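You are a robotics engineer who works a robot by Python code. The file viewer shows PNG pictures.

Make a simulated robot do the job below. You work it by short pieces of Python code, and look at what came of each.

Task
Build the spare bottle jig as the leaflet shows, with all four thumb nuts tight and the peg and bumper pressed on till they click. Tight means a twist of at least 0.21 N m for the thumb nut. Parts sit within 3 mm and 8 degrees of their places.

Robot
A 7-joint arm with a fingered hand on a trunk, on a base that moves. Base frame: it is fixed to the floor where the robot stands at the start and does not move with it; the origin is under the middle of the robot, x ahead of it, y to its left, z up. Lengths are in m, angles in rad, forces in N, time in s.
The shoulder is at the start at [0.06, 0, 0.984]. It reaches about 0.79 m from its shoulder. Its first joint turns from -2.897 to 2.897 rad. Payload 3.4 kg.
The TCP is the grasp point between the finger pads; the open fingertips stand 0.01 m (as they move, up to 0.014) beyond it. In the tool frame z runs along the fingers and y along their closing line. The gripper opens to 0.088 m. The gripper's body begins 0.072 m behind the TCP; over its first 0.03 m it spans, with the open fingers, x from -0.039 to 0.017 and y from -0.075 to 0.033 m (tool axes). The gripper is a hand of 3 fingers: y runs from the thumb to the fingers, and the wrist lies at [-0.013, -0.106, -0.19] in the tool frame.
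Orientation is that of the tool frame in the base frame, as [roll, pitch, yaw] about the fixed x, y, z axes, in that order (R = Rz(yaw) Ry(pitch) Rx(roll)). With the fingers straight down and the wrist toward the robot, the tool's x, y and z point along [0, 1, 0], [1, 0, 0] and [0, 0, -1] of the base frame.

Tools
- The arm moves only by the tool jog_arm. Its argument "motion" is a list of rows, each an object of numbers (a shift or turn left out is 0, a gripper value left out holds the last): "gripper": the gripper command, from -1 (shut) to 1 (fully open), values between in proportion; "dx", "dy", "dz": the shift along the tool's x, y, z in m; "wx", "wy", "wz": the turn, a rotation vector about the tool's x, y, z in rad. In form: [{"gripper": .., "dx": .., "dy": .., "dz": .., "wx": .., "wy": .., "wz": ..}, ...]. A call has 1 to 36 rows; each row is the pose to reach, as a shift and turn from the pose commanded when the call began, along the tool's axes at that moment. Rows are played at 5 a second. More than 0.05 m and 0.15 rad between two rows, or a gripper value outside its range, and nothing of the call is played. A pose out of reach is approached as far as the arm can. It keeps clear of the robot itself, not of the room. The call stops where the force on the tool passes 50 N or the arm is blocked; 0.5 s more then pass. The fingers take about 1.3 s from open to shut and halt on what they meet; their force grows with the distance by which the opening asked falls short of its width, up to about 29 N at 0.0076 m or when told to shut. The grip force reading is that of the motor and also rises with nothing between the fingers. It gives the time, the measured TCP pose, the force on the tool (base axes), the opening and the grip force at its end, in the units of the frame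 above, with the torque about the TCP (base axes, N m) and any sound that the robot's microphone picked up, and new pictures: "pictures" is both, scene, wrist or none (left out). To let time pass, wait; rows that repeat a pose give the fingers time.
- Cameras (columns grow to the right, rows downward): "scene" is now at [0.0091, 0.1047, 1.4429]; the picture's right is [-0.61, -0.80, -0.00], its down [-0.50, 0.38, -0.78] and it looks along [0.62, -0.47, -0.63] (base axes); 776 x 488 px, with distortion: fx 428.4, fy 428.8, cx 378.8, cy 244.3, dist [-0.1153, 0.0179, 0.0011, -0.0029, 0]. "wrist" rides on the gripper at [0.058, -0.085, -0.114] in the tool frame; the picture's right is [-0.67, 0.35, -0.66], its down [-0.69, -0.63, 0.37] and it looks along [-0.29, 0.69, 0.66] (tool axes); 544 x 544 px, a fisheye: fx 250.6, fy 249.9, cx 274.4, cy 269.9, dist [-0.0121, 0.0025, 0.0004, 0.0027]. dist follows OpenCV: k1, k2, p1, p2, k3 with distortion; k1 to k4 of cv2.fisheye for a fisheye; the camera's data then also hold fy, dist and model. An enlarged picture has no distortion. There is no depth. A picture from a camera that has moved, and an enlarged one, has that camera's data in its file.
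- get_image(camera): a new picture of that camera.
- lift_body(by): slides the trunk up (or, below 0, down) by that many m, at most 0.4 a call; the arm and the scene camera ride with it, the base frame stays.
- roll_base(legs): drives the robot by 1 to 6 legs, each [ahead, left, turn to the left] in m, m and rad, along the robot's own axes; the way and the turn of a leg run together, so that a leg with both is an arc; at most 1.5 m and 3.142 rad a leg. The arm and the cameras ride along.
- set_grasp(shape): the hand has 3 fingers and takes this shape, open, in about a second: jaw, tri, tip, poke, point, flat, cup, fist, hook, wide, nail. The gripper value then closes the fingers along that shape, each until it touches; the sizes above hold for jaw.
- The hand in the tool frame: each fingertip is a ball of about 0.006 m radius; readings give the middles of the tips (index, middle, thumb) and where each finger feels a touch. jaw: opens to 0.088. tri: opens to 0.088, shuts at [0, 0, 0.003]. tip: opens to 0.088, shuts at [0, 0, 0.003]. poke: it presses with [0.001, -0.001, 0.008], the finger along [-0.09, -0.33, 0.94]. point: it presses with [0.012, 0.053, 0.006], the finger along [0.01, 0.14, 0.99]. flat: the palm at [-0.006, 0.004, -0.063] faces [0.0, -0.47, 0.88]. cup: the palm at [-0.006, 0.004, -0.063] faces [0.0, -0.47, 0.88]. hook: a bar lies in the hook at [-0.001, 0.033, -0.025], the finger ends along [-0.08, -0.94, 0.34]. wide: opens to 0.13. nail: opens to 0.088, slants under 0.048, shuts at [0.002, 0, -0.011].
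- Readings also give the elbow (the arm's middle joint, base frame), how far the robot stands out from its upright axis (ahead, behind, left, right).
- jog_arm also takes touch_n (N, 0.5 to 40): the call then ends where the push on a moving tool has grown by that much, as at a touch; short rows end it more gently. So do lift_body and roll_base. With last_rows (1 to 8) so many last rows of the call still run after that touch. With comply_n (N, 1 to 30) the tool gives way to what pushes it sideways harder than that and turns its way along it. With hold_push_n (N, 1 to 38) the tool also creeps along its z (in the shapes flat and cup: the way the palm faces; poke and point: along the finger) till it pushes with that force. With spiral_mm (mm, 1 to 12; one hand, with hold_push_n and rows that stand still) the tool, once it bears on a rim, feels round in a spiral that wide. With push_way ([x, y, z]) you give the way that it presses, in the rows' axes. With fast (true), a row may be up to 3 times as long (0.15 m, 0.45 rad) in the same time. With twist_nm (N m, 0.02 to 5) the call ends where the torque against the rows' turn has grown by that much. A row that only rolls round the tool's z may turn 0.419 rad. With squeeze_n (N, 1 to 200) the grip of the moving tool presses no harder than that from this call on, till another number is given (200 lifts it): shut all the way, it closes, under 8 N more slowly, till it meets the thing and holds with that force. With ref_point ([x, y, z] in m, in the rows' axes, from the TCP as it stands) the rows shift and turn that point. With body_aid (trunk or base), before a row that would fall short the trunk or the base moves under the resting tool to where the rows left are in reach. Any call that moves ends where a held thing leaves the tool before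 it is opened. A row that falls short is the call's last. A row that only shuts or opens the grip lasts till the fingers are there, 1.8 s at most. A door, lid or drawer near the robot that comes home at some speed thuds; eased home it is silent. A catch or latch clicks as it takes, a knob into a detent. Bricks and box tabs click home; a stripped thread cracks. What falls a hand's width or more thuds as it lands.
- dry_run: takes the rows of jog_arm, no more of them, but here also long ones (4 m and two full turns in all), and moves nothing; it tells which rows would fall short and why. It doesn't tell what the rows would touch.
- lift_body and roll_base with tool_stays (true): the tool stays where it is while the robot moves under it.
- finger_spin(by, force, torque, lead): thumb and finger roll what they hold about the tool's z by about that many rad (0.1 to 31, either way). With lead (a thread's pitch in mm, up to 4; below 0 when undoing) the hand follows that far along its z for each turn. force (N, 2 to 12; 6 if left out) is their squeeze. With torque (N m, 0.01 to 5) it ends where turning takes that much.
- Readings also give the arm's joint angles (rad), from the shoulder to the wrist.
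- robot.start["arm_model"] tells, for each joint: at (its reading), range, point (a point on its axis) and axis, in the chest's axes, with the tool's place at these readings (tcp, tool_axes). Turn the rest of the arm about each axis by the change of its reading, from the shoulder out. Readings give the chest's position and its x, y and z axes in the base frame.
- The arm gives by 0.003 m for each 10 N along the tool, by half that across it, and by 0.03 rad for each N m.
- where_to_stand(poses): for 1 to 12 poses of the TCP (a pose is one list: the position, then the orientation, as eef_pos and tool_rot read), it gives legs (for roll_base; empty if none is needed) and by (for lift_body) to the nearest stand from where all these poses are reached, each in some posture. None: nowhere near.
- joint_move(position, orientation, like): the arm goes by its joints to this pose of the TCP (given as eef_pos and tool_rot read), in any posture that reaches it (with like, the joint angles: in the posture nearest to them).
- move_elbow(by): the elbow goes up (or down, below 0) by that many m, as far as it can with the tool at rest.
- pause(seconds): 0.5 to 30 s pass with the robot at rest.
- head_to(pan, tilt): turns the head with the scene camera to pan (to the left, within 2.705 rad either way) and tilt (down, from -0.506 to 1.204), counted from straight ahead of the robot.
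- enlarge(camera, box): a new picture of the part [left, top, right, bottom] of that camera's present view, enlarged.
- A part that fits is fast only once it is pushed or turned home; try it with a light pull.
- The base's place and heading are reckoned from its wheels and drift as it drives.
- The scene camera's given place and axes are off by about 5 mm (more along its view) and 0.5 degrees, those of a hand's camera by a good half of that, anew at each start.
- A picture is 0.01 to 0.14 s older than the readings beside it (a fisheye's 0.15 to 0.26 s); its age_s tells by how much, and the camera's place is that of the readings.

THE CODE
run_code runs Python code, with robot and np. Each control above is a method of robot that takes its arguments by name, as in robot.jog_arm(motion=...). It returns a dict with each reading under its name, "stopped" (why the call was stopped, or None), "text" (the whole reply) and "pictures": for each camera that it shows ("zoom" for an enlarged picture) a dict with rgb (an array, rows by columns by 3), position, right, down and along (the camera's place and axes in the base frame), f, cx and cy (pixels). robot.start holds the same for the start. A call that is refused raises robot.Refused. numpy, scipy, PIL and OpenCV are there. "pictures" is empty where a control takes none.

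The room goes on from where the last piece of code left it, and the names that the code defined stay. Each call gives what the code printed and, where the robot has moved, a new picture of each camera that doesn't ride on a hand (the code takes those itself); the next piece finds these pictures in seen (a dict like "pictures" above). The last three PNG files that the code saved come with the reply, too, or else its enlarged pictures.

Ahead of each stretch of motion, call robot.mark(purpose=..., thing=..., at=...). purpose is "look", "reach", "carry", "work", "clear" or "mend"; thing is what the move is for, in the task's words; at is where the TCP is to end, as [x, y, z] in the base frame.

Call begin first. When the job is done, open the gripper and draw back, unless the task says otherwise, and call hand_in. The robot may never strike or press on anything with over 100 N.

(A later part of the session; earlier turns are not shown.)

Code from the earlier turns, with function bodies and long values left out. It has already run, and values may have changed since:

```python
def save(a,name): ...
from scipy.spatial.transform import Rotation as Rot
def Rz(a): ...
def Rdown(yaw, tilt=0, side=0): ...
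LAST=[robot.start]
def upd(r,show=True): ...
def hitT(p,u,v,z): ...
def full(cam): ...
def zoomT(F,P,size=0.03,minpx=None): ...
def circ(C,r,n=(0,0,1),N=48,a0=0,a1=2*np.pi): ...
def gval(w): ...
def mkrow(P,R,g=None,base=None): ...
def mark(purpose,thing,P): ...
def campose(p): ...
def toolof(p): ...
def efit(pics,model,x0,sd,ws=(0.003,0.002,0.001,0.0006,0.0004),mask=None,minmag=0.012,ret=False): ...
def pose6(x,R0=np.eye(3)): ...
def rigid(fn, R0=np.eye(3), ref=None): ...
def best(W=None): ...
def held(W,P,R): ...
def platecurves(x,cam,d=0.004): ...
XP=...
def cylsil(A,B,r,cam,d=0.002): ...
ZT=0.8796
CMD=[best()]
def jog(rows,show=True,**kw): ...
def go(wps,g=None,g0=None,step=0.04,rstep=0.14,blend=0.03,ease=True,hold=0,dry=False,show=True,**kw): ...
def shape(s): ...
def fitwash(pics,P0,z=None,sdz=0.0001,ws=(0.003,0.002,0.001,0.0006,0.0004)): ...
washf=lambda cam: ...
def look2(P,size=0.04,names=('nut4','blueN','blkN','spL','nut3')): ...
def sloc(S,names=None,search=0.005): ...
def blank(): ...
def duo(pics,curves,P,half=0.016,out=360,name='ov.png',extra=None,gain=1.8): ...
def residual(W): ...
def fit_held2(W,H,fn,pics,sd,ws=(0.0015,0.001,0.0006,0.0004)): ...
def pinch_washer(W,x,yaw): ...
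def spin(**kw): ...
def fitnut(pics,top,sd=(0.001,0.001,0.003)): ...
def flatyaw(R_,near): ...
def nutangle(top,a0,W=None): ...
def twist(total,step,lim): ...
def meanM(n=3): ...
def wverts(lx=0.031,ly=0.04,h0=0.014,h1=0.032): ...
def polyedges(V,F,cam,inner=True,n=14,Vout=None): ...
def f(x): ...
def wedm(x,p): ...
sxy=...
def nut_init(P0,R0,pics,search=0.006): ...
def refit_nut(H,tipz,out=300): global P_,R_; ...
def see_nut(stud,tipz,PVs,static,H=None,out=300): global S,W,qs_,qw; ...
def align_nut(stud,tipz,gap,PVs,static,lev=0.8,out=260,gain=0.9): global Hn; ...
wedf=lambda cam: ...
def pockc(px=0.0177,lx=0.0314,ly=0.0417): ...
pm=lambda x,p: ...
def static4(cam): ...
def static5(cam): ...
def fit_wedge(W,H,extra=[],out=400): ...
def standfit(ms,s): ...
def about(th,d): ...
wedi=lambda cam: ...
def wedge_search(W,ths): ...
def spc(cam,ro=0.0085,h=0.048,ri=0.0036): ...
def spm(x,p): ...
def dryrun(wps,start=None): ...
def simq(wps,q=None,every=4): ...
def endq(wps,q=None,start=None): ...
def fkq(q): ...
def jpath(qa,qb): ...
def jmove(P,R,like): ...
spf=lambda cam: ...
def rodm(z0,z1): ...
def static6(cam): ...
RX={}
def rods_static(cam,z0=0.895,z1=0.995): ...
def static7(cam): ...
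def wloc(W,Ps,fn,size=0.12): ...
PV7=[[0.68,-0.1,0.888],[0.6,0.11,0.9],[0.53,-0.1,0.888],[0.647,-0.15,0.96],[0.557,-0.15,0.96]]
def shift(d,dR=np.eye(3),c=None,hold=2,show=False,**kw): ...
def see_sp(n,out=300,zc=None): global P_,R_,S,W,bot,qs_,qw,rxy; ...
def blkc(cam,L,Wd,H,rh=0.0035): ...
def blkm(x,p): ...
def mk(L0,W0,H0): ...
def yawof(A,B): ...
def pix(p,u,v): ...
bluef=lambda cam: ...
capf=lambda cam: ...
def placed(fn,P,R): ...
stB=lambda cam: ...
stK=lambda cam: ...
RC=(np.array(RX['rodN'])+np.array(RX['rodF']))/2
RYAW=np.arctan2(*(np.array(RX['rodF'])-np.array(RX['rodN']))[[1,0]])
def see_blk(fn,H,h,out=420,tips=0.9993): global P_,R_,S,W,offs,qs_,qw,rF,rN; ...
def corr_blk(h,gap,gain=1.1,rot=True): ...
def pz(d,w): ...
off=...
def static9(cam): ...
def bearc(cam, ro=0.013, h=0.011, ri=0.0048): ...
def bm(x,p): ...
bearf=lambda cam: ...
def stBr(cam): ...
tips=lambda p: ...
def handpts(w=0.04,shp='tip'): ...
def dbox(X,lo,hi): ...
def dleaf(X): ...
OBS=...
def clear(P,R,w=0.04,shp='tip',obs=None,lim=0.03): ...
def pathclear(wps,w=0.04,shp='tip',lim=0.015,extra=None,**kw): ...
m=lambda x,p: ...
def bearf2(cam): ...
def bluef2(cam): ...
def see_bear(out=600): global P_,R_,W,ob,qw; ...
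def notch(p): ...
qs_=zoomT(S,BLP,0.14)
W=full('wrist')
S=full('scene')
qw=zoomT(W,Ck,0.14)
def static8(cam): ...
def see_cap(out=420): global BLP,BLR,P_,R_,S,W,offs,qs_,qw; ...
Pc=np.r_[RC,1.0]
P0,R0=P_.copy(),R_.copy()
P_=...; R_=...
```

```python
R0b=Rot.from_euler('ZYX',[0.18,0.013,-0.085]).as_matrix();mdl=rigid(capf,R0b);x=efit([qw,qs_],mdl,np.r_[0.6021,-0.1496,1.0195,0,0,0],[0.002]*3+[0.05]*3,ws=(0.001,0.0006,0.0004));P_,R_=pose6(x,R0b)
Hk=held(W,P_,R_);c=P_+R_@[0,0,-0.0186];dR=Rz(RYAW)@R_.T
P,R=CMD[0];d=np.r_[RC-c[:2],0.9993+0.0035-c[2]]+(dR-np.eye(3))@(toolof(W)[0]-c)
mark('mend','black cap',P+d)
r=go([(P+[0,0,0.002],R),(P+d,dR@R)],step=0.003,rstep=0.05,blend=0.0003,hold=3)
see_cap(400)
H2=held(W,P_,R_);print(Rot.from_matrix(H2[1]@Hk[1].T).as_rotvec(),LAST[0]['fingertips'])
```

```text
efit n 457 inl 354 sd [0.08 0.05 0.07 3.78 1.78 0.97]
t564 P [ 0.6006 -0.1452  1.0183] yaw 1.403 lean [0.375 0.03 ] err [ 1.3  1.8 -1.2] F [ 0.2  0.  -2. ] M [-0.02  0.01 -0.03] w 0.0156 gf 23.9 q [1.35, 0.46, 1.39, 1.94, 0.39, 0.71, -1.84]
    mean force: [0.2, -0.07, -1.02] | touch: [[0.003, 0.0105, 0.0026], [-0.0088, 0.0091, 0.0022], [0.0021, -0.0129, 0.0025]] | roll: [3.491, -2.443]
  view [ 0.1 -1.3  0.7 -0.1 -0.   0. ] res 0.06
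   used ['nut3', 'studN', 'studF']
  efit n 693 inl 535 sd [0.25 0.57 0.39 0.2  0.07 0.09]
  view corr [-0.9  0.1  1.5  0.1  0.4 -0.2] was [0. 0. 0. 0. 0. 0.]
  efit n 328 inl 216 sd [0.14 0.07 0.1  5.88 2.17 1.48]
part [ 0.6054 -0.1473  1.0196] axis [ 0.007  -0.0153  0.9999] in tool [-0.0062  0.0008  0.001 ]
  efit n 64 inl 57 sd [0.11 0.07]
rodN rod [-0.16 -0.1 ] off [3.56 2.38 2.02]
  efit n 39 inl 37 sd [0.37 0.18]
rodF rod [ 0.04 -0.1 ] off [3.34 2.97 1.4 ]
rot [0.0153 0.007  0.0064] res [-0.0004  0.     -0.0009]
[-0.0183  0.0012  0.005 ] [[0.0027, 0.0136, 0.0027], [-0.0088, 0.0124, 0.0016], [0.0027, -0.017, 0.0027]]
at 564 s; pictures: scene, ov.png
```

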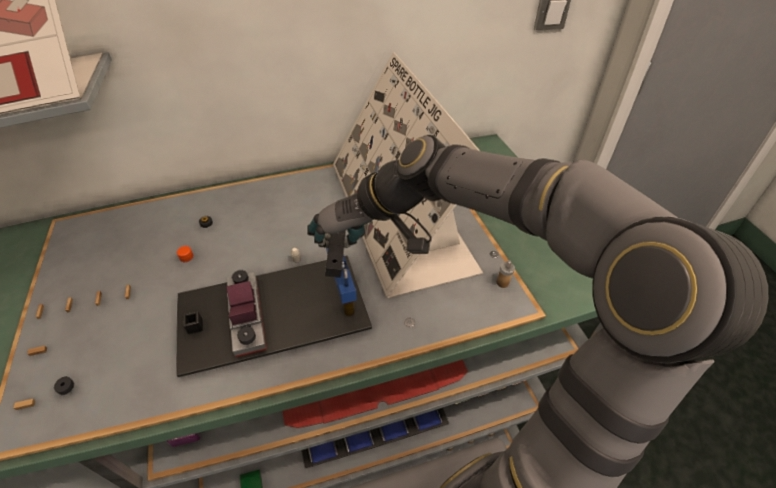

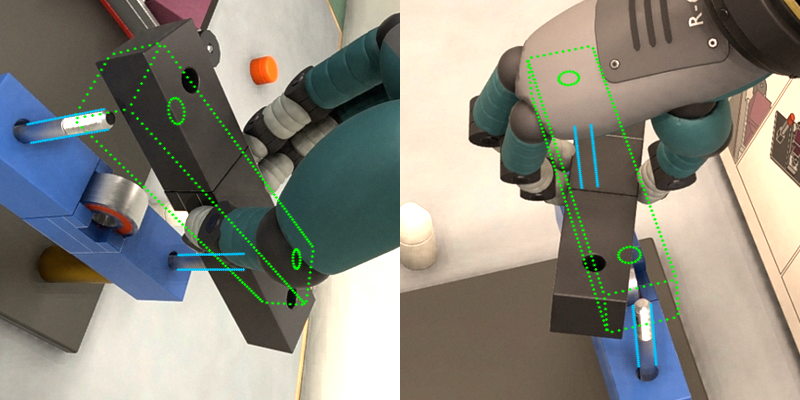

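```python
P,R=CMD[0]
r=jog([mkrow(P+[0,0,0.002],R,base=CMD[0])]*6,squeeze_n=15);print(r['fingertips'])
def refit_cap(h=0.0186):
    global W,S,qw,qs_,P_,R_,Hk
    Pt,Rt=best();Pc=Pt+Rt@Hk[0]
    W,S,qw,qs_=look2(Pc-[0,0,0.025],0.15);sloc(S);wloc(W,PV7,static8)
    Pt,Rt=toolof(W);Pc=Pt+Rt@Hk[0];Rc=Rt@Hk[1];bestv=None
    import io,contextlib
    for yaw in(-0.36,-0.27,-0.18,-0.09,0,0.09,0.18):
        R0b=Rz(yaw)@Rc@Rot.from_rotvec([-0.4*yaw,0,0]).as_matrix();mdl=rigid(capf,R0b);buf=io.StringIO()
        with contextlib.redirect_stdout(buf): x=efit([qw,qs_],mdl,np.r_[Pc,0,0,0],[0.003]*3+[0.1]*3,ws=(0.003,0.002,0.001,0.0006,0.0004))
        inl=int(buf.getvalue().split('inl')[1].split()[0])
        if bestv is None or inl>bestv[0]: bestv=(inl,pose6(x,R0b))
    P_,R_=bestv[1];Hk=held(W,P_,R_);print('inl',bestv[0],P_,Rot.from_matrix(R_).as_euler('ZYX'))
refit_cap()
duo([qw,qs_],lambda p:placed(capf,P_,R_)(campose(p)[1]),Pc,0.07,out=400,gain=2.2,extra=lambda p:rods_static(campose(p)[1],0.966,0.998))
```

```text
t565 P [ 0.5989 -0.1466  1.0211] yaw 1.403 lean [0.375 0.03 ] err [-0.4  0.3 -0.3] F [-0.2 -1.  -1.2] M [-0.05  0.04  0.01] w 0.0166 gf 15.3 q [1.36, 0.46, 1.4, 1.94, 0.39, 0.72, -1.84]
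    mean force: [-0.01, -0.05, -1.18] | touch: [[0.0053, 0.01, 0.0033], [-0.0092, 0.0107, 0.0033], [-0.0012, -0.0126, 0.0021]] | roll: [3.491, -2.443]
[[0.0053, 0.0123, 0.0036], [-0.0093, 0.0145, 0.0021], [-0.0009, -0.0167, 0.0019]]
  view [ 0.2 -1.4  0.6 -0.1 -0.   0. ] res 0.05
   used ['nut3', 'studN', 'studF']
  efit n 682 inl 504 sd [0.25 0.58 0.38 0.2  0.07 0.09]
  view corr [ 0.5  0.4  2.8  0.1  0.2 -0.7] was [0. 0. 0. 0. 0. 0.]
inl 313 [ 0.6038 -0.149   1.0234] [-0.1297  0.0018  0.0231]
at 565 s; pictures: scene, ov.png
```

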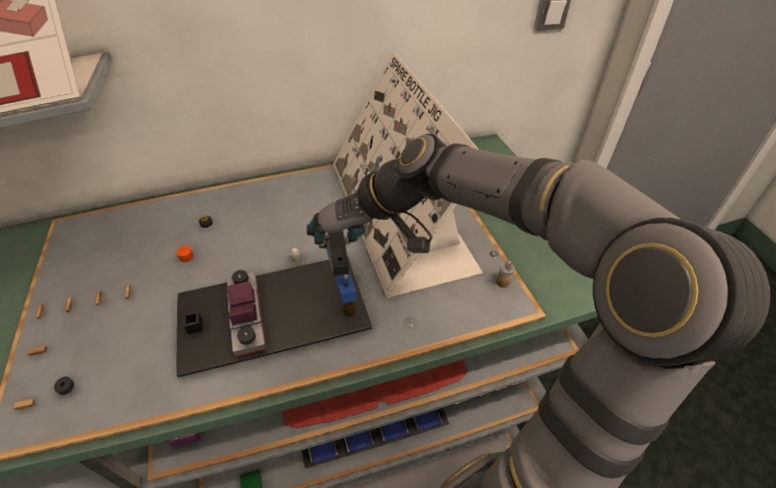

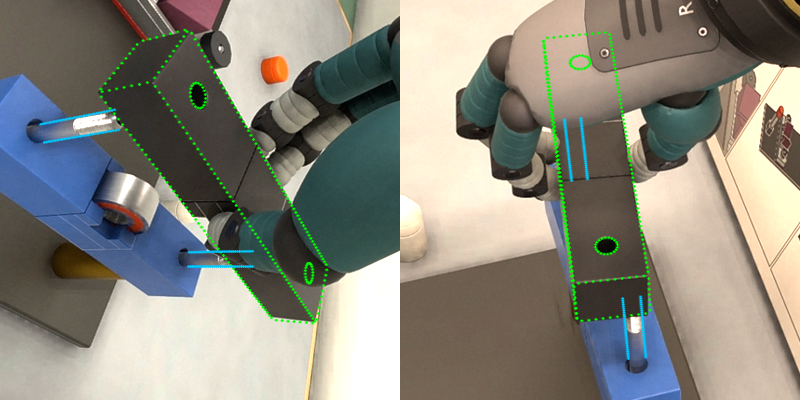

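```python
c=P_+R_@[0,0,-0.0186];dR=Rz(RYAW)@R_.T
P,R=CMD[0];d=np.r_[RC-c[:2],0.9993+0.003-c[2]]+(dR-np.eye(3))@(toolof(W)[0]-c)
mark('carry','black cap',P+d-[0,0,0.039])
r=go([(P+d,dR@R)],step=0.003,rstep=0.05,hold=3)
see_cap(300)
H2=held(W,P_,R_);print(Rot.from_matrix(H2[1]@Hk[1].T).as_rotvec(),LAST[0]['fingertips'])
```

```text
t566 P [ 0.5983 -0.1476  1.0171] yaw 1.524 lean [0.37  0.058] err [ 0.8  0.4 -0.7] F [ 0.  -1.3 -1.8] M [ 0.03 -0.    0.04] w 0.0169 gf 15.0 q [1.3, 0.51, 1.35, 1.88, 0.32, 0.81, -1.9]
    mean force: [-0.35, 0.0, -1.25] | touch: [[0.0056, 0.0098, 0.003], [-0.0093, 0.0102, 0.0028], [0.0002, -0.0139, 0.0023]] | roll: [3.491, -2.443]
  view [ 0.1 -1.3  0.6 -0.1 -0.   0. ] res 0.08
   used ['nut3', 'studN', 'studF']
  efit n 689 inl 508 sd [0.27 0.56 0.42 0.2  0.09 0.09]
  view corr [ 0.1 -0.   2.5  0.1  0.2 -0.5] was [0. 0. 0. 0. 0. 0.]
  efit n 453 inl 359 sd [0.08 0.05 0.06 3.61 1.32 1.1 ]
part [ 0.6014 -0.1505  1.0204] axis [ 0.0239 -0.0406  0.9989] in tool [-0.0055 -0.0012 -0.0006]
  efit n 64 inl 53 sd [0.1  0.08]
rodN rod [-0.29 -0.04] off [-0.57  2.4   3.74]
  efit n 46 inl 37 sd [0.27 0.16]
rodF rod [0.4  0.34] off [-1.45 -3.05  1.38]
rot [ 0.0399  0.0251 -0.0569] res [-0.0011 -0.0009 -0.0002]
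[-0.0143  0.0252  0.0619] [[0.0053, 0.0123, 0.0036], [-0.009, 0.0139, 0.0026], [-0.0006, -0.017, 0.0017]]
at 566 s; pictures: scene, ov.png
```

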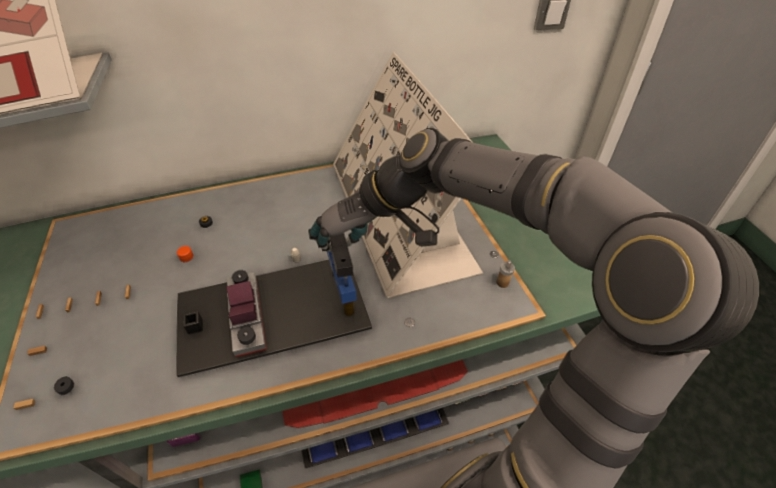

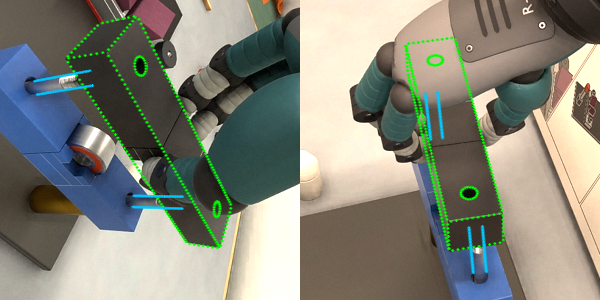

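```python
import io,contextlib
def quiet(f,*a,**k):
    with contextlib.redirect_stdout(io.StringIO()): return f(*a,**k)
for i in range(3):
    Hk=held(W,P_,R_)
    r=upd(robot.pause(seconds=0.5),False);quiet(see_cap,0)
    print(r['time_s'],r['fingertips'],r['gripper_force'],P_,Rot.from_matrix(R_).as_euler('ZYX'))
```

```text
566.9 [[0.0053, 0.0123, 0.0036], [-0.009, 0.0139, 0.0026], [-0.0006, -0.017, 0.0017]] 15.7 [ 0.6012 -0.1506  1.0204] [-0.0618  0.0268  0.045 ]
567.6 [[0.0053, 0.0123, 0.0036], [-0.009, 0.0139, 0.0026], [-0.0006, -0.017, 0.0017]] 15.1 [ 0.6013 -0.1506  1.0204] [-0.0613  0.0279  0.0481]
568.4 [[0.0053, 0.0123, 0.0036], [-0.009, 0.0139, 0.0026], [-0.0006, -0.017, 0.0017]] 15.6 [ 0.6013 -0.1506  1.0204] [-0.0618  0.0265  0.0458]
at 569 s; pictures: scene, n.png
```

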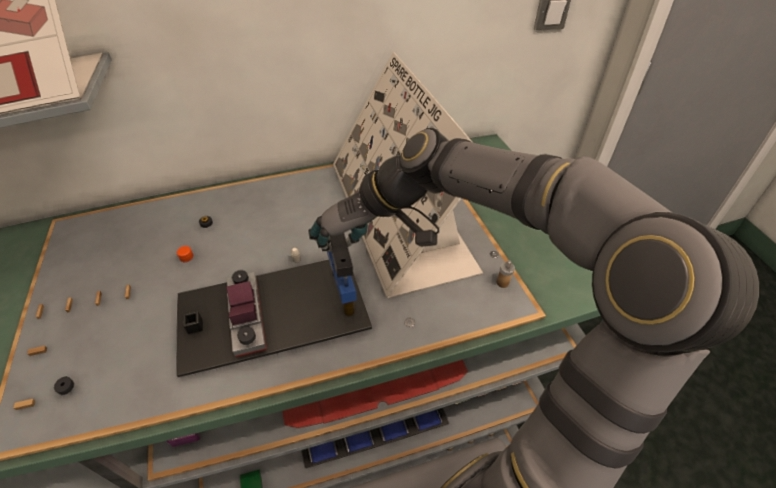

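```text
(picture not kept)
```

```python
see_cap(0);Hk=held(W,P_,R_)
corr_blk(0.0186,0.0028,1.0)
see_cap(0)
H2=held(W,P_,R_);print(Rot.from_matrix(H2[1]@Hk[1].T).as_rotvec(),LAST[0]['fingertips'])
```

```text
view [ 0.1 -1.3  0.7 -0.1 -0.   0. ] res 0.06
   used ['nut3', 'studN', 'studF']
  efit n 682 inl 512 sd [0.28 0.56 0.41 0.2  0.09 0.09]
  view corr [-0.1  0.1  2.6  0.1  0.2 -0.5] was [0. 0. 0. 0. 0. 0.]
  efit n 455 inl 377 sd [0.07 0.05 0.06 3.57 1.3  1.07]
part [ 0.6013 -0.1506  1.0204] axis [ 0.0241 -0.0462  0.9986] in tool [-0.0054 -0.0012 -0.0005]
  efit n 64 inl 56 sd [0.1  0.07]
rodN rod [-0.29 -0.05] off [-0.64  2.62  3.7 ]
  efit n 52 inl 44 sd [0.23 0.13]
rodF rod [0.43 0.38] off [-1.57 -3.25  1.28]
rot [ 0.0455  0.0255 -0.0611] res [-0.0011 -0.001  -0.0002]
  view [ 0.1 -1.3  0.7 -0.1 -0.   0. ] res 0.07
   used ['nut3', 'studN', 'studF']
  efit n 683 inl 478 sd [0.28 0.55 0.41 0.2  0.09 0.09]
  view corr [-0.9 -0.1  1.6  0.1  0.6 -0.1] was [0. 0. 0. 0. 0. 0.]
  efit n 457 inl 367 sd [0.07 0.05 0.06 3.55 1.31 1.  ]
part [ 0.603  -0.1491  1.0218] axis [ 0.0003 -0.0029  1.    ] in tool [-0.0055 -0.0011 -0.0004]
  efit n 63 inl 55 sd [0.1  0.08]
rodN rod [-0.29 -0.06] off [1.41 0.57 3.9 ]
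  efit n 47 inl 45 sd [0.26 0.16]
rodF rod [0.12 0.04] off [0.99 0.4  3.87]
rot [ 0.0029  0.0004 -0.0006] res [-0.0005 -0.0007  0.0008]
[-0.0009 -0.0014  0.0052] [[0.0053, 0.0123, 0.0036], [-0.009, 0.0139, 0.0026], [-0.0006, -0.017, 0.0017]]
at 570 s; pictures: scene, n.png
```

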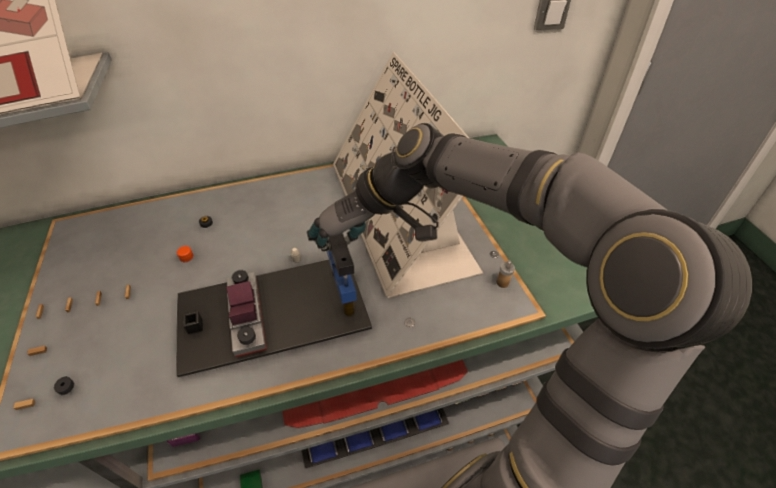

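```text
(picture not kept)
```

```python
Hk=held(W,P_,R_)
corr_blk(0.0186,0.0015,1.0,rot=False)
see_cap(0)
```

```text
view [ 0.3 -1.4  0.5 -0.1 -0.   0. ] res 0.05
   used ['nut3', 'studN', 'studF']
  efit n 687 inl 461 sd [0.3  0.55 0.42 0.2  0.09 0.09]
  view corr [ 0.6  1.7  0.8  0.3  0.4 -0. ] was [0. 0. 0. 0. 0. 0.]
  efit n 454 inl 351 sd [0.07 0.05 0.06 3.67 1.29 1.08]
part [ 0.6009 -0.1506  1.0198] axis [ 0.0009 -0.0072  1.    ] in tool [-0.0058 -0.0011 -0.0002]
  efit n 63 inl 48 sd [0.1  0.08]
rodN rod [-0.45  0.02] off [-0.53 -0.82  1.94]
  efit n 44 inl 39 sd [0.29 0.18]
rodF rod [0.15 0.  ] off [-1.14 -1.    1.86]
rot [ 0.0072  0.0009 -0.0021] res [-0.0018 -0.0018  0.0009]
at 571 s; pictures: scene, n.png
```

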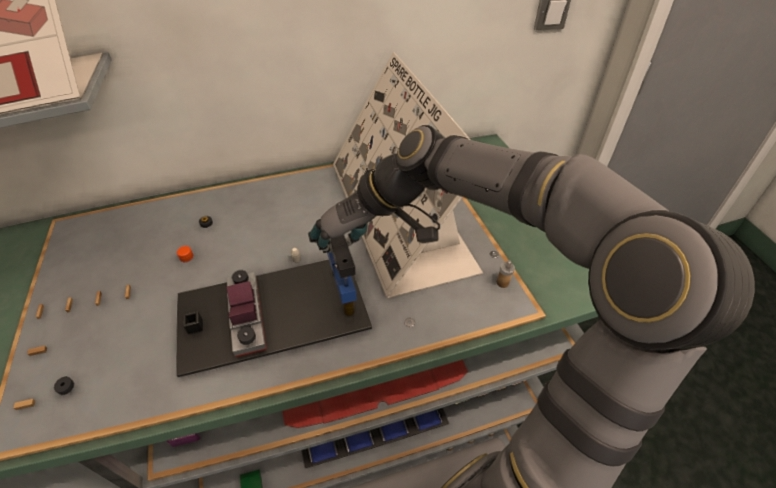

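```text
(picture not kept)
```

```python
Hk=held(W,P_,R_)
P,R=CMD[0];d=np.array([0.0005,0.0005,0])
r=go([(P+d+[0,0,-0.0005],R),(P+d+[0,0,-0.011],R)],step=0.0015,blend=0.0003,ease=False,touch_n=3)
see_cap(300)
```

```text
t573 P [ 0.5963 -0.1469  1.0053] yaw 1.589 lean [0.388 0.04 ] err [-1.1  0.5  0.2] F [-0.4 -0.7 -1. ] M [ 0.01 -0.02  0.  ] w 0.0179 gf 15.4 q [1.26, 0.53, 1.32, 1.89, 0.28, 0.8, -1.94]
    touch: [[0.0058, 0.0104, 0.0032], [-0.0093, 0.0098, 0.0031], [0.0002, -0.0143, 0.0024]] | roll: [6.283, -2.443]
  view [ 0.2 -1.5  0.4 -0.1 -0.   0. ] res 0.06
   used ['nut3', 'studN', 'studF']
  efit n 687 inl 422 sd [0.31 0.57 0.47 0.2  0.09 0.09]
  view corr [ 0.1  1.9  0.3  0.3  0.6 -1.8] was [0. 0. 0. 0. 0. 0.]
  efit n 456 inl 351 sd [0.07 0.05 0.07 3.51 1.54 1.04]
part [ 0.6006 -0.149   1.0082] axis [-0.0329 -0.0154  0.9993] in tool [-0.005  -0.0008 -0.0003]
rodN rod [0. 0.] off [ -0.69   0.71 -11.15]
rodF rod [0. 0.] off [-0.76  0.94 -8.18]
rot [ 0.0154 -0.0329  0.0027] res [-0.0016 -0.0011  0.0005]
at 573 s; pictures: scene, ov.png
```

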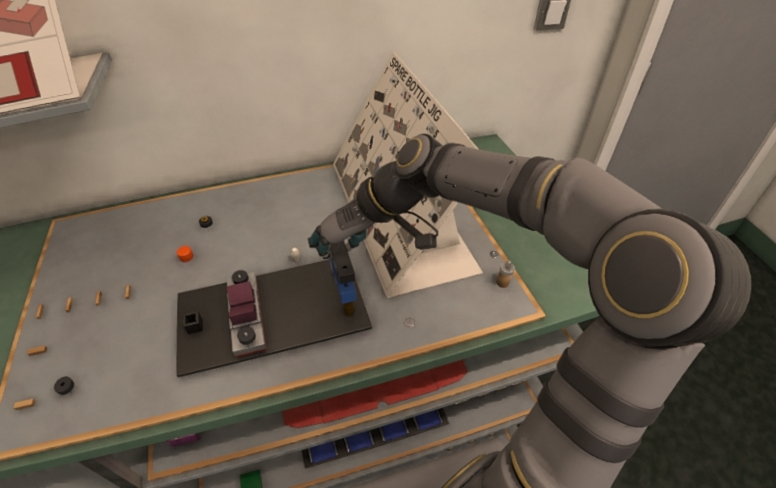

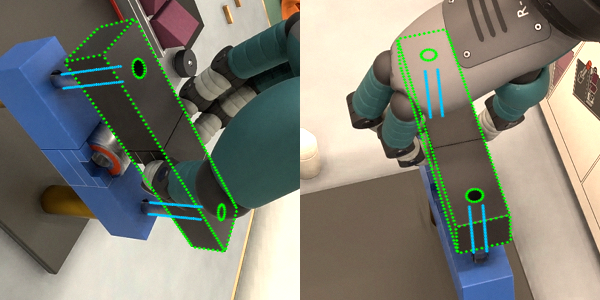

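```python
Hk=held(W,P_,R_)
o=(offs['rodN']+offs['rodF'])/2;c=P_+R_@[0,0,-0.0186]
dR=Rot.from_rotvec([-0.008,0.026,0]).as_matrix()
shift(np.r_[-o[:2]*0.55,-0.003],dR,c,hold=3)
see_cap(0)
```

```text
view [ 0.3 -1.4  0.5 -0.1 -0.   0.1] res 0.05
   used ['nut3', 'studN', 'studF']
  efit n 650 inl 403 sd [0.3  0.57 0.44 0.2  0.1  0.09]
  view corr [ 1.3  2.4  1.9  0.2 -0.2 -0.9] was [0. 0. 0. 0. 0. 0.]
  efit n 454 inl 385 sd [0.07 0.04 0.06 3.55 1.32 0.95]
part [ 0.6016 -0.1501  1.0051] axis [ 0.0045 -0.0033  1.    ] in tool [-0.0051 -0.0013 -0.0008]
rodN rod [0. 0.] off [ -0.38  -0.84 -12.65]
rodF rod [0. 0.] off [ -0.4   -0.07 -13.05]
rot [0.0033 0.0045 0.0086] res [-0.0012 -0.0014 -0.0001]
at 574 s; pictures: scene, n.png
```

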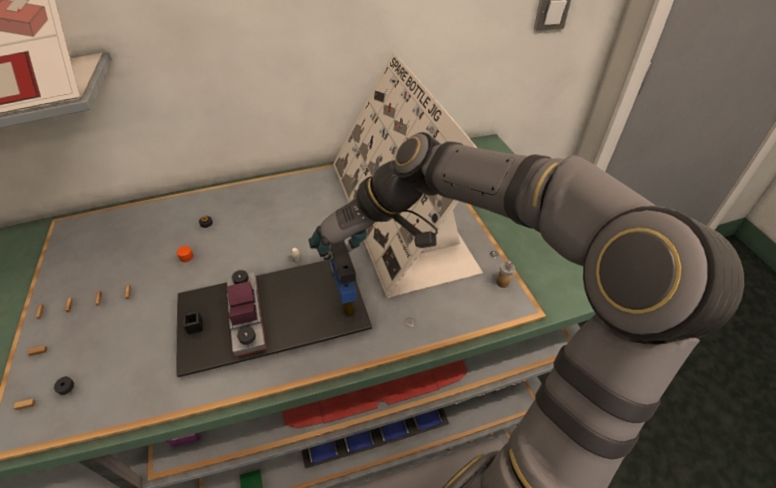

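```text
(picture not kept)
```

```python
Hk=held(W,P_,R_)
P,R=CMD[0];d=np.array([0.0002,0.0003,0]);R2=Rz(-0.008)@R
r=go([(P+d+[0,0,-0.0005],R2),(P+d+[0,0,-0.0085],R2)],step=0.0012,blend=0.0002,ease=False,touch_n=2.5)
see_cap(0)
```

```text
t576 P [ 0.5985 -0.1466  0.9937] yaw 1.584 lean [0.369 0.032] err [0.2 0.4 0.1] F [ 0.2  0.  -1.7] M [ 0.01 -0.02 -0.02] w 0.0179 gf 14.7 q [1.22, 0.55, 1.28, 1.88, 0.25, 0.79, -1.92]
    touch: [[0.0061, 0.0098, 0.0027], [-0.0094, 0.0104, 0.0033], [0.0003, -0.0141, 0.0015]] | roll: [6.283, -2.443]
  view [ 0.1 -1.3  0.6 -0.1 -0.   0. ] res 0.09
   used ['nut3', 'studN', 'studF']
  efit n 674 inl 470 sd [0.31 0.55 0.44 0.19 0.1  0.09]
  view corr [-0.   2.7 -0.8  0.4 -0.  -0.5] was [0. 0. 0. 0. 0. 0.]
  efit n 446 inl 351 sd [0.08 0.05 0.07 3.5  1.5  1.1 ]
part [ 0.6017 -0.1491  0.9967] axis [ 0.0089 -0.0065  0.9999] in tool [-0.005  -0.0012 -0.0006]
rodN rod [0. 0.] off [ -0.34   0.49 -20.81]
rodF rod [0. 0.] off [ -0.36   0.59 -21.61]
rot [0.0065 0.0089 0.0011] res [-0.0014 -0.0009  0.0003]
at 576 s; pictures: scene, n.png
```

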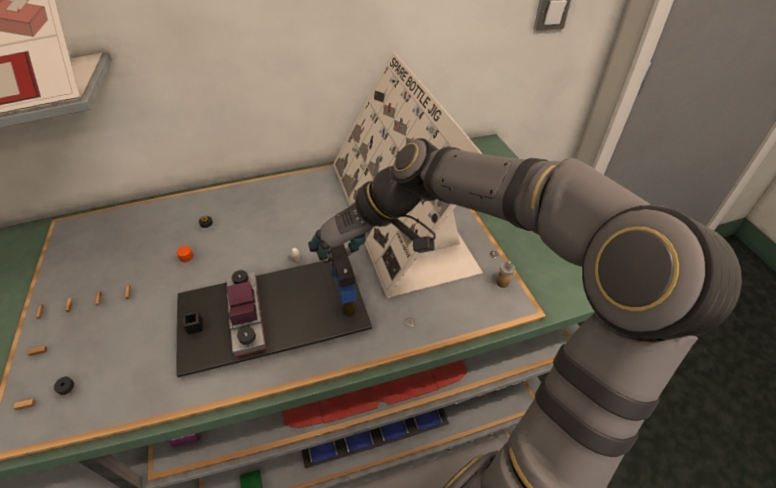

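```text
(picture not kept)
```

```python
Hk=held(W,P_,R_)
P,R=CMD[0];d=np.array([0.0001,-0.0002,0])
r=go([(P+d+[0,0,-0.001],R),(P+d+[0,0,-0.017],R)],step=0.002,blend=0.0002,ease=False,touch_n=3.5)
see_cap(400)
```

```text
t579 STOP: stopped in row 9: the force on the tool changed by as much as was asked; the commanded pos P [ 0.5983 -0.1472  0.9803] yaw 1.584 lean [0.369 0.032] err [0. 0. 0.] F [-0.5 -0.4 -0.2] M [-0.04  0.02 -0.01] w 0.0184 gf 15.3 q [1.19, 0.57, 1.25, 1.9, 0.24, 0.76, -1.93]
    touch: [[0.0063, 0.0093, 0.0032], [-0.0086, 0.0098, 0.0026], [0.0021, -0.0143, 0.0024]] | roll: [6.283, -2.443]
  view [ 0.3 -1.4  0.4 -0.1 -0.   0.1] res 0.04
   used ['nut3', 'studN', 'studF']
  efit n 696 inl 515 sd [0.29 0.55 0.45 0.19 0.09 0.09]
  view corr [ 0.5 -0.8  1.9 -0.  -1.  -0.3] was [0. 0. 0. 0. 0. 0.]
  efit n 428 inl 309 sd [0.07 0.05 0.07 3.77 1.64 1.16]
part [ 0.6021 -0.15    0.9832] axis [0.0046 0.0007 1.    ] in tool [-0.0049 -0.001  -0.0007]
rodN rod [0. 0.] off [  0.09  -0.41 -34.53]
rodF rod [0. 0.] off [  0.08  -0.51 -34.94]
rot [-0.0007  0.0046 -0.0012] res [-0.0009 -0.0015  0.0002]
at 579 s; pictures: scene, ov.png
```

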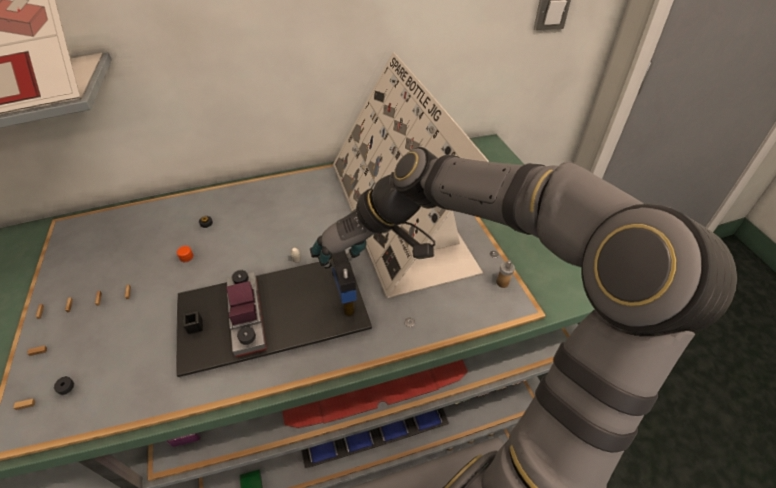

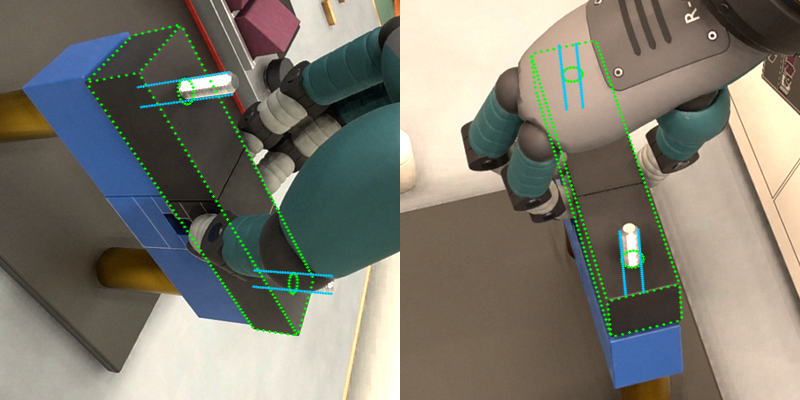

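```python
Pq=np.array([0.545,-0.155,0.964]);q3=zoomT(W,Pq,0.03,minpx=60);q4=zoomT(S,np.array([0.542,-0.15,0.964]),0.04)
duo([q3,q4],None,Pq,0.018,out=450,gain=3)
```

```text
at 579 s; pictures: ov.png
```

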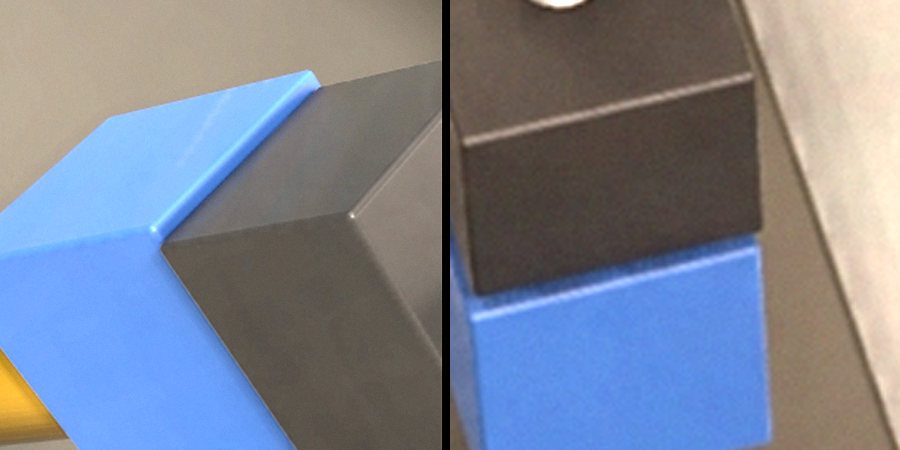

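```python
w3=hitT(S,409,322,ZT+0.0015);w4=hitT(S,494,254,ZT+0.0015);print(w3,w4)
q3=zoomT(S,w3,0.05);q4=zoomT(S,w4+[-0.03,0.01,0.02],0.2)
xw3=fitwash([q3],w3);q5=zoomT(S,w4,0.05);xw4=fitwash([q5],w4);print(xw3,xw4)
save(q4['rgb'],'a.png')
```

```text
[ 0.5113 -0.243   0.8811] [ 0.61   -0.457   0.8811]
  efit n 74 inl 70 sd [0.11 0.09 0.1  0.01 0.01 0.01]
  efit n 74 inl 73 sd [0.12 0.11 0.1  0.01 0.01 0.01]
[ 0.5107 -0.244   0.8812  0.009   0.0032  0.0016] [ 0.61   -0.4575  0.8812  0.009   0.0032  0.0016]
at 579 s; pictures: a.png
```

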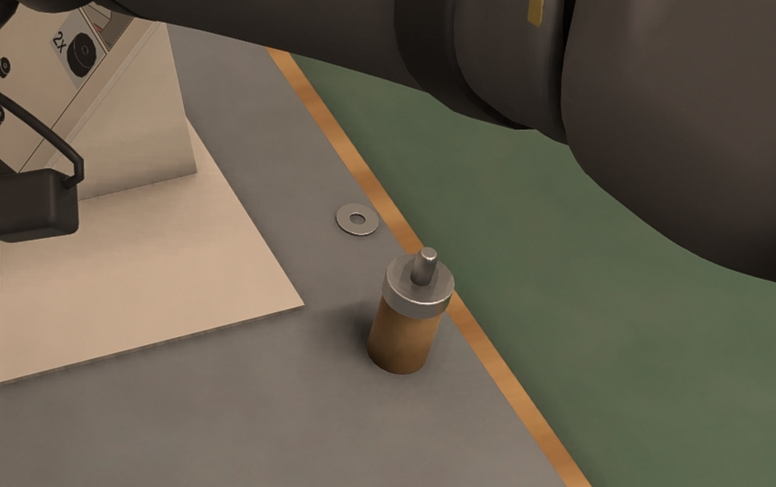

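```python
def pixS(p,u,v,z): return hitT(p,u,v,z).round(4)
print('stand base',[pixS(q4,u,v,ZT+0.002) for u,v in[(303,305),(0,380),(188,117)]],'strut',[pixS(q4,u,v,ZT+0.002) for u,v in[(197,173),(82,200)]])
print('rim',[pixS(q4,u,v,ZT+0.003) for u,v in[(268,50),(378,220),(565,486)]])
hb=np.array([hitT(q4,u,v,ZT) for u,v in[(368,350),(380,367),(400,374),(420,366),(428,352)]]);print(hb.round(4))
A=np.c_[2*hb[:,:2],np.ones(5)];s_=np.linalg.lstsq(A,(hb[:,:2]**2).sum(1),rcond=None)[0];print('holder',s_[:2],np.sqrt(s_[2]+s_[0]**2+s_[1]**2))
for nm,(u,v) in dict(stub=(429,254),collar=(419,278)).items():
    print(nm,[(z,pixS(q4,u,v,z)[:2]) for z in(0.92,0.93,0.94,0.95)])
OBS['blue']=lambda X:dbox(X,[0.542,-0.162,0.938],[0.662,-0.138,0.9835])
OBS['spin']=lambda X:dbox(X,[s_[0]-0.012,s_[1]-0.012,0.87],[s_[0]+0.012,s_[1]+0.012,0.945])
P,R=CMD[0];R1=Rdown(1.0,-0.008);Pw=np.r_[xw3[:2],ZT+0.02]
wps=[(P+[-0.005,0,0.05],R),(np.r_[0.52,-0.22,1.03],Rdown(1.15,0,0)),(Pw+[0,0,0.05],R1),(Pw,R1)]
print(pathclear(wps,0.044,lim=0.03));q=simq(wps,every=2);print(clear(Pw-[0,0,0.02],R1,0.03));blank()
```

```text
stand base [array([ 0.5726, -0.413 ,  0.8816]), array([ 0.5729, -0.2801,  0.8816]), array([ 0.6884, -0.414 ,  0.8816])] strut [array([ 0.6549, -0.4031,  0.8816]), array([ 0.6547, -0.3487,  0.8816])]
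rim [array([ 0.7176, -0.4678,  0.8826]), array([ 0.6055, -0.4648,  0.8826]), array([ 0.4614, -0.4664,  0.8826])]
[[ 0.5447 -0.4284  0.8796]
 [ 0.5354 -0.4288  0.8796]
 [ 0.5299 -0.4347  0.8796]
 [ 0.5312 -0.4444  0.8796]
 [ 0.5366 -0.451   0.8796]]
holder [ 0.5412 -0.4395] 0.011918461174763273
stub [(0.92, array([ 0.5543, -0.4514])), (0.93, array([ 0.547 , -0.4449])), (0.94, array([ 0.5396, -0.4383])), (0.95, array([ 0.5323, -0.4318]))]
collar [(0.92, array([ 0.5442, -0.4414])), (0.93, array([ 0.5371, -0.435 ])), (0.94, array([ 0.5299, -0.4287])), (0.95, array([ 0.5228, -0.4223]))]
{'blue': (9, 'thumb', 0, 22), 'rodN': (22, 'index', 7, 22), 'mat': (10, 'index', 21, 22), 'leaf': (25, 'body', 21, 22)}
  [ 0.596 -0.147  1.01 ] [ 1.26  0.51  1.32  1.87  0.27  0.83 -1.91] 0.0
  [ 0.577 -0.164  1.03 ] [ 1.4   0.41  1.39  1.88  0.35  0.93 -1.83] 0.0
  [ 0.551 -0.189  1.03 ] [ 1.55  0.32  1.43  1.92  0.41  1.   -1.74] 0.0
  [ 0.526 -0.214  1.03 ] [ 1.71  0.23  1.47  1.95  0.47  1.09 -1.65] 0.0001
  [ 0.515 -0.233  0.987] [ 1.7   0.26  1.39  2.07  0.46  0.96 -1.65] 0.0001
  [ 0.511 -0.244  0.929] [ 1.57  0.39  1.22  2.16  0.38  0.75 -1.66] 0.0
  [ 0.511 -0.244  0.9  ] [ 1.48  0.48  1.13  2.18  0.33  0.65 -1.67] 0.0
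{'leaf': (20, 'body'), 'plate': (29, 'index'), 'mat': (-10, 'index')}
at 579 s; pictures: n.png
```

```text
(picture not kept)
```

```python
def ok(r):
    if r['stopped'] or 'out of reach' in r['text']: raise RuntimeError('stopped: %s'%r['stopped'])
    return r
mark('clear','black cap',P+[-0.005,0,0.05])
ok(jog([dict(gripper=gval(0.044)),dict()]))
ok(go([(P+[-0.005,0,0.05],R),(np.r_[0.56,-0.18,1.035],Rdown(1.35,0,-0.2))],blend=0.015))
shape('nail')
mark('reach','washer',np.r_[xw3[:2],ZT])
wps=[(np.r_[0.515,-0.225,1.03],Rdown(1.1,0,0)),(Pw+[0,0,0.05],R1),(Pw,R1)]
print(pathclear(wps,0.07,lim=0.03))
ok(go(wps,g=gval(0.03),blend=0.02,hold=3))
W=full('wrist');S=full('scene');sloc(S)
def stW(x): return lambda cam:static8(cam)+placed(washf,x[:3],np.eye(3))(cam)
pv,cs=wloc(W,[xw3[:3],[0.53,-0.15,0.888],[0.557,-0.15,0.92],[0.6,0.11,0.9]],stW(xw3),size=0.06)
Pt,Rt=toolof(W);print(Pt,residual(W),best()[0]-Pt,LAST[0]['fingertips'])
qs_=zoomT(S,xw3[:3]+[0,0,0.01],0.08)
duo([pv[0],qs_],lambda p:stW(xw3)(campose(p)[1]),xw3[:3]+[0,0,0.005],0.03,out=350,extra=tips)
```

```text
t580 P [ 0.5994 -0.149   0.9791] yaw 1.584 lean [0.369 0.032] err [ 0.9 -1.6 -1. ] F [-0.1  0.6  0. ] M [ 0.   -0.01 -0.02] w 0.0418 gf 0.0 q [1.2, 0.58, 1.25, 1.9, 0.24, 0.76, -1.94]
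    mean force: [-0.63, 0.14, 0.05] | roll: [6.283, -2.443]
t582 P [ 0.56   -0.1805  1.0337] yaw 1.352 lean [ 0.194 -0.046] err [ 0.2 -0.6 -1.5] F [-0.2 -0.6  0.1] M [ 0.   -0.02 -0.03] w 0.042 gf 0.0 q [1.51, 0.3, 1.43, 1.91, 0.39, 0.97, -1.72]
    roll: [0.873, -2.269]
{'rodN': (24, 'index', 1, 15), 'blue': (20, 'index', 10, 15), 'spN': (28, 'index', 13, 15), 'mat': (10, 'index', 14, 15), 'leaf': (25, 'body', 14, 15), 'plate': (24, 'index', 14, 15)}
t585 P [ 0.5103 -0.2474  0.8979] yaw 1.001 lean [-0.003 -0.005] err [-0.3 -3.2 -1.5] F [-0.8  0.3 -0.5] M [ 0.04 -0.03  0.01] w 0.0306 gf 0.0 q [1.48, 0.5, 1.12, 2.18, 0.31, 0.66, -1.67]
    mean force: [0.08, -0.16, -0.47] | roll: [1.047, -2.793]
  view [ 0.3 -1.4  0.4 -0.1 -0.  -0. ] res 0.04
   used ['nut3', 'studN', 'studF']
  efit n 298 inl 264 sd [0.47 0.63 0.48 0.14 0.12 0.19]
  view corr [ 1.4  1.7  1.8  0.1 -0.2 -0.1] was [0. 0. 0. 0. 0. 0.]
[ 0.5097 -0.2469  0.8982] [-0.0009 -0.0024 -0.0012] [ 0.0006 -0.0003 -0.0001] [[0.0012, 0.0214, -0.0104], [-0.0073, -0.0023, -0.0395], [0.0013, -0.0217, -0.0106]]
at 585 s; pictures: scene, ov.png
```

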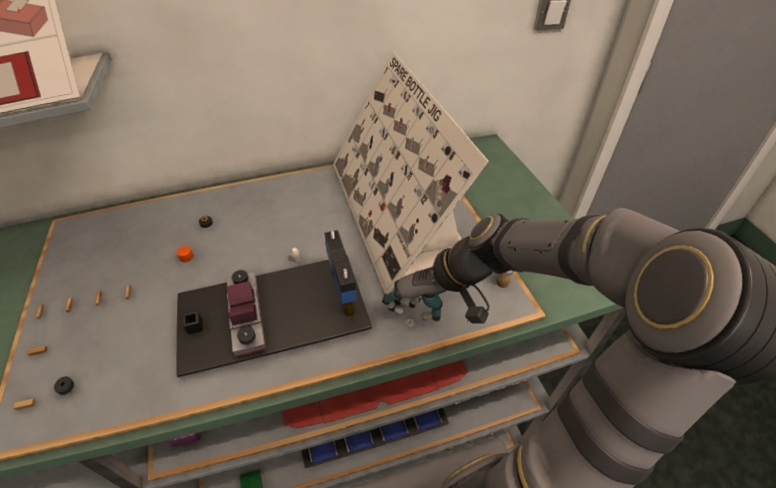

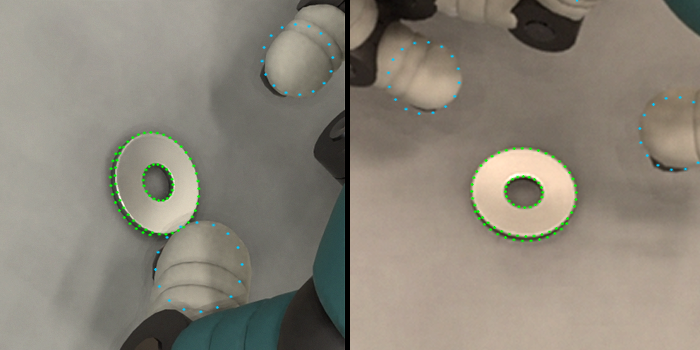

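```python
r=pinch_washer(W,xw3,1.0)
P,R=CMD[0]
mark('carry','washer',np.r_[RX['rodN'],0.985])
r=jog([mkrow(P+[0,0,0.008*i],R,base=CMD[0]) for i in(1,2,3,4)])
W=full('wrist');S=full('scene');sloc(S);wloc(W,[[0.53,-0.15,0.888],[0.557,-0.15,0.92],[0.6,0.11,0.9]],static8,size=0.08)
Pt,Rt=toolof(W);Hw=(np.array([0.001,-0.001,-0.005]),Rt.T@np.eye(3));Pc=Pt+Rt@Hw[0]
qw=zoomT(W,Pc,0.04);qs_=zoomT(S,Pc,0.05)
P_,R_,cv=fit_held2(W,Hw,washf,[qw,qs_],[0.002]*3+[0.1,0.1,1e-4],ws=(0.002,0.0015,0.001,0.0006,0.0004))
duo([qw,qs_],cv,Pc,0.02,out=300)
```

```text
t588 STOP: stopped in row 10: the force on the tool changed by as much as was asked; the commanded po P [ 0.5131 -0.2423  0.8746] yaw 1.001 lean [-0.002 -0.004] err [0. 0. 0.] F [ 1.  -0.1  2.7] M [ 0.03 -0.01 -0.03] w 0.0307 gf 0.1 q [1.4, 0.56, 1.06, 2.18, 0.28, 0.58, -1.67]
    touch: [[0.0041, 0.0182, -0.003], -, -] | roll: [6.283, -2.793]
t591 P [ 0.5129 -0.2429  0.874 ] yaw 1.001 lean [-0.002 -0.004] err [0. 0. 0.] F [-1.9 -0.2  2.6] M [0.01 0.02 0.04] w 0.0135 gf 4.9 q [1.4, 0.57, 1.05, 2.18, 0.27, 0.58, -1.67]
    mean force: [-0.29, 0.41, 2.41] | touch: [[0.0008, 0.0065, -0.0061], -, [0.0011, -0.0109, -0.0053]] | roll: [6.283, -2.793]
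t592 P [ 0.5108 -0.2436  0.9037] yaw 1.001 lean [-0.004 -0.005] err [-1.4 -0.5 -2.3] F [-0.4  0.4  0.3] M [ 0.    0.   -0.03] w 0.013 gf 5.1 q [1.48, 0.48, 1.14, 2.18, 0.32, 0.67, -1.66]
    touch: [[-0.0006, 0.0069, -0.0059], -, [0.0026, -0.0117, -0.006]] | roll: [0.873, -2.793]
  view [ 0.2 -1.4  0.4 -0.1 -0.   0. ] res 0.04
   used ['nut3', 'studN', 'studF']
  efit n 223 inl 196 sd [0.47 0.66 0.72 0.2  0.15 0.22]
  view corr [-0.6  0.3 -0.  -0.1 -0.1 -0. ] was [0. 0. 0. 0. 0. 0.]
  efit n 139 inl 109 sd [ 0.19  0.08  0.24 20.88 15.08  0.1 ]
part [ 0.5104 -0.2445  0.9103] axis [0.0776 0.0374 0.9963] in tool [ 0.0002 -0.0027 -0.0074]
at 592 s; pictures: scene, ov.png
```

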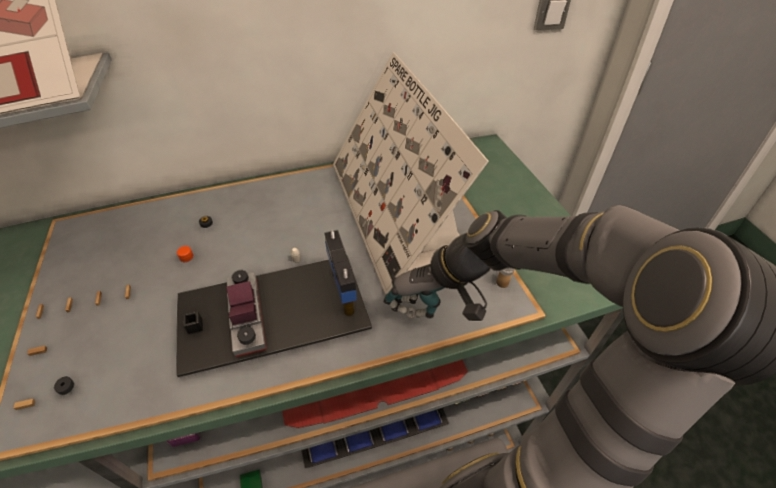

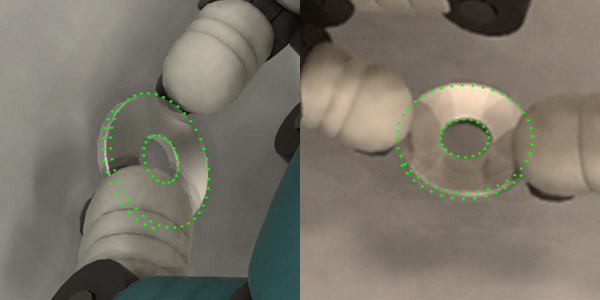

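```python
Hw=(np.array([0.001,-0.0025,-0.0065]),Rt.T@np.eye(3))
P,R=CMD[0];Rp=Rdown(1.2,-0.008);Pp=np.r_[RX['rodN'],0.9993+0.007]-Rp@Hw[0]
wps=[(np.r_[P[:2]+[0.002,0.01],1.005],R),(Pp+[-0.015,-0.03,0.014],Rp),(Pp+[0,0,0.008],Rp),(Pp,Rp)]
print(pathclear(wps,0.018,lim=0.02),endq(wps))
ok(go(wps,blend=0.015,hold=3))
CAPP=np.r_[0.6021,-0.1499,0.9830]
def see_w(n,out=350,multi=False):
    global W,S,qw,qs_,P_,R_,sxy,Hw,off
    Pt,Rt=best();Pc=Pt+Rt@Hw[0]
    W,S,qw,qs_=look2(Pc-[0,0,0.005],0.045);sloc(S);wloc(W,PV7,static10)
    bestv=None;Pt,Rt=toolof(W)
    for t in((0,0.2,-0.2) if multi else (0,)):
        H=(Hw[0],Rot.from_rotvec([0,t,0]).as_matrix()@Hw[1]);buf=io.StringIO()
        with contextlib.redirect_stdout(buf): o=fit_held2(W,H,washf,[qw,qs_],[0.002]*3+[0.12,0.12,1e-4],ws=(0.002,0.0015,0.001,0.0006,0.0004))
        inl=int(buf.getvalue().split('inl')[1].split()[0])
        if bestv is None or inl>bestv[0]: bestv=(inl,o,buf.getvalue())
    P_,R_,cv=bestv[1];print(bestv[2].strip())
    rm=lambda x,p:cylsil(np.r_[x,0.9845],np.r_[x,min(0.997,P_[2]-0.007)],0.00255,campose(p)[1],0.0007)
    sxy=efit([qw,qs_],rm,RX[n],[0.0006]*2,ws=(0.001,0.0006,0.0004)) if P_[2]>0.998 else np.array(RX[n])
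    off=np.r_[P_[:2]-sxy,P_[2]-0.0014-0.9993];print('rod',((sxy-RX[n])*1000).round(2),'off',(off*1000).round(2),'res',residual(W))
    if out: duo([qw,qs_],cv,Pc-[0,0,0.005],0.02,out=out,extra=lambda p:cylsil(np.r_[sxy,0.9845],np.r_[sxy,0.998],0.00255,campose(p)[1],0.001)+[circ(np.r_[sxy,0.9993],0.002,N=16)])
    else: blank()
def static10(cam): return platecurves(XP,cam)+sum([cylsil(np.r_[RX[n],0.892],np.r_[RX[n],0.925],0.0088,cam,0.001) for n in('rodN','rodF')],[])+placed(capf,CAPP,Rz(RYAW))(cam)[:-2]
see_w('rodN',multi=True)
```

```text
{'blue': (7, 'thumb', 13, 14), 'rodN': (1, 'index', 11, 14)} (array([ 1.2154,  0.3733,  1.235 ,  1.9008,  0.3141,  0.9108, -1.4067]), np.float64(0.00013237051311253768), 9, 7)
t593 STOP: stopped in row 4: the held thing left the tool; the commanded pose is now the measured one P [ 0.5132 -0.2408  0.9421] yaw 1.005 lean [-0.002 -0.004] err [0. 0. 0.] F [0.4 0.4 0.8] M [0.01 0.01 0.03] w 0.001 gf 0.2 q [1.58, 0.36, 1.25, 2.14, 0.4, 0.78, -1.64]
    roll: [0.873, -2.618]
Traceback (most recent call last):
  File "code227", line 5, in <module>
    ok(go(wps,blend=0.015,hold=3))
    ~~^^^^^^^^^^^^^^^^^^^^^^^^^^^^
  File "code225", line 2, in ok
    if r['stopped'] or 'out of reach' in r['text']: raise RuntimeError('stopped: %s'%r['stopped'])
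                                                    ^^^^^^^^^^^^^^^^^^^^^^^^^^^^^^^^^^^^^^^^^^^^^^
RuntimeError: stopped: stopped in row 4: the held thing left the tool; the commanded pose is now the measured one
at 593 s; pictures: scene
```

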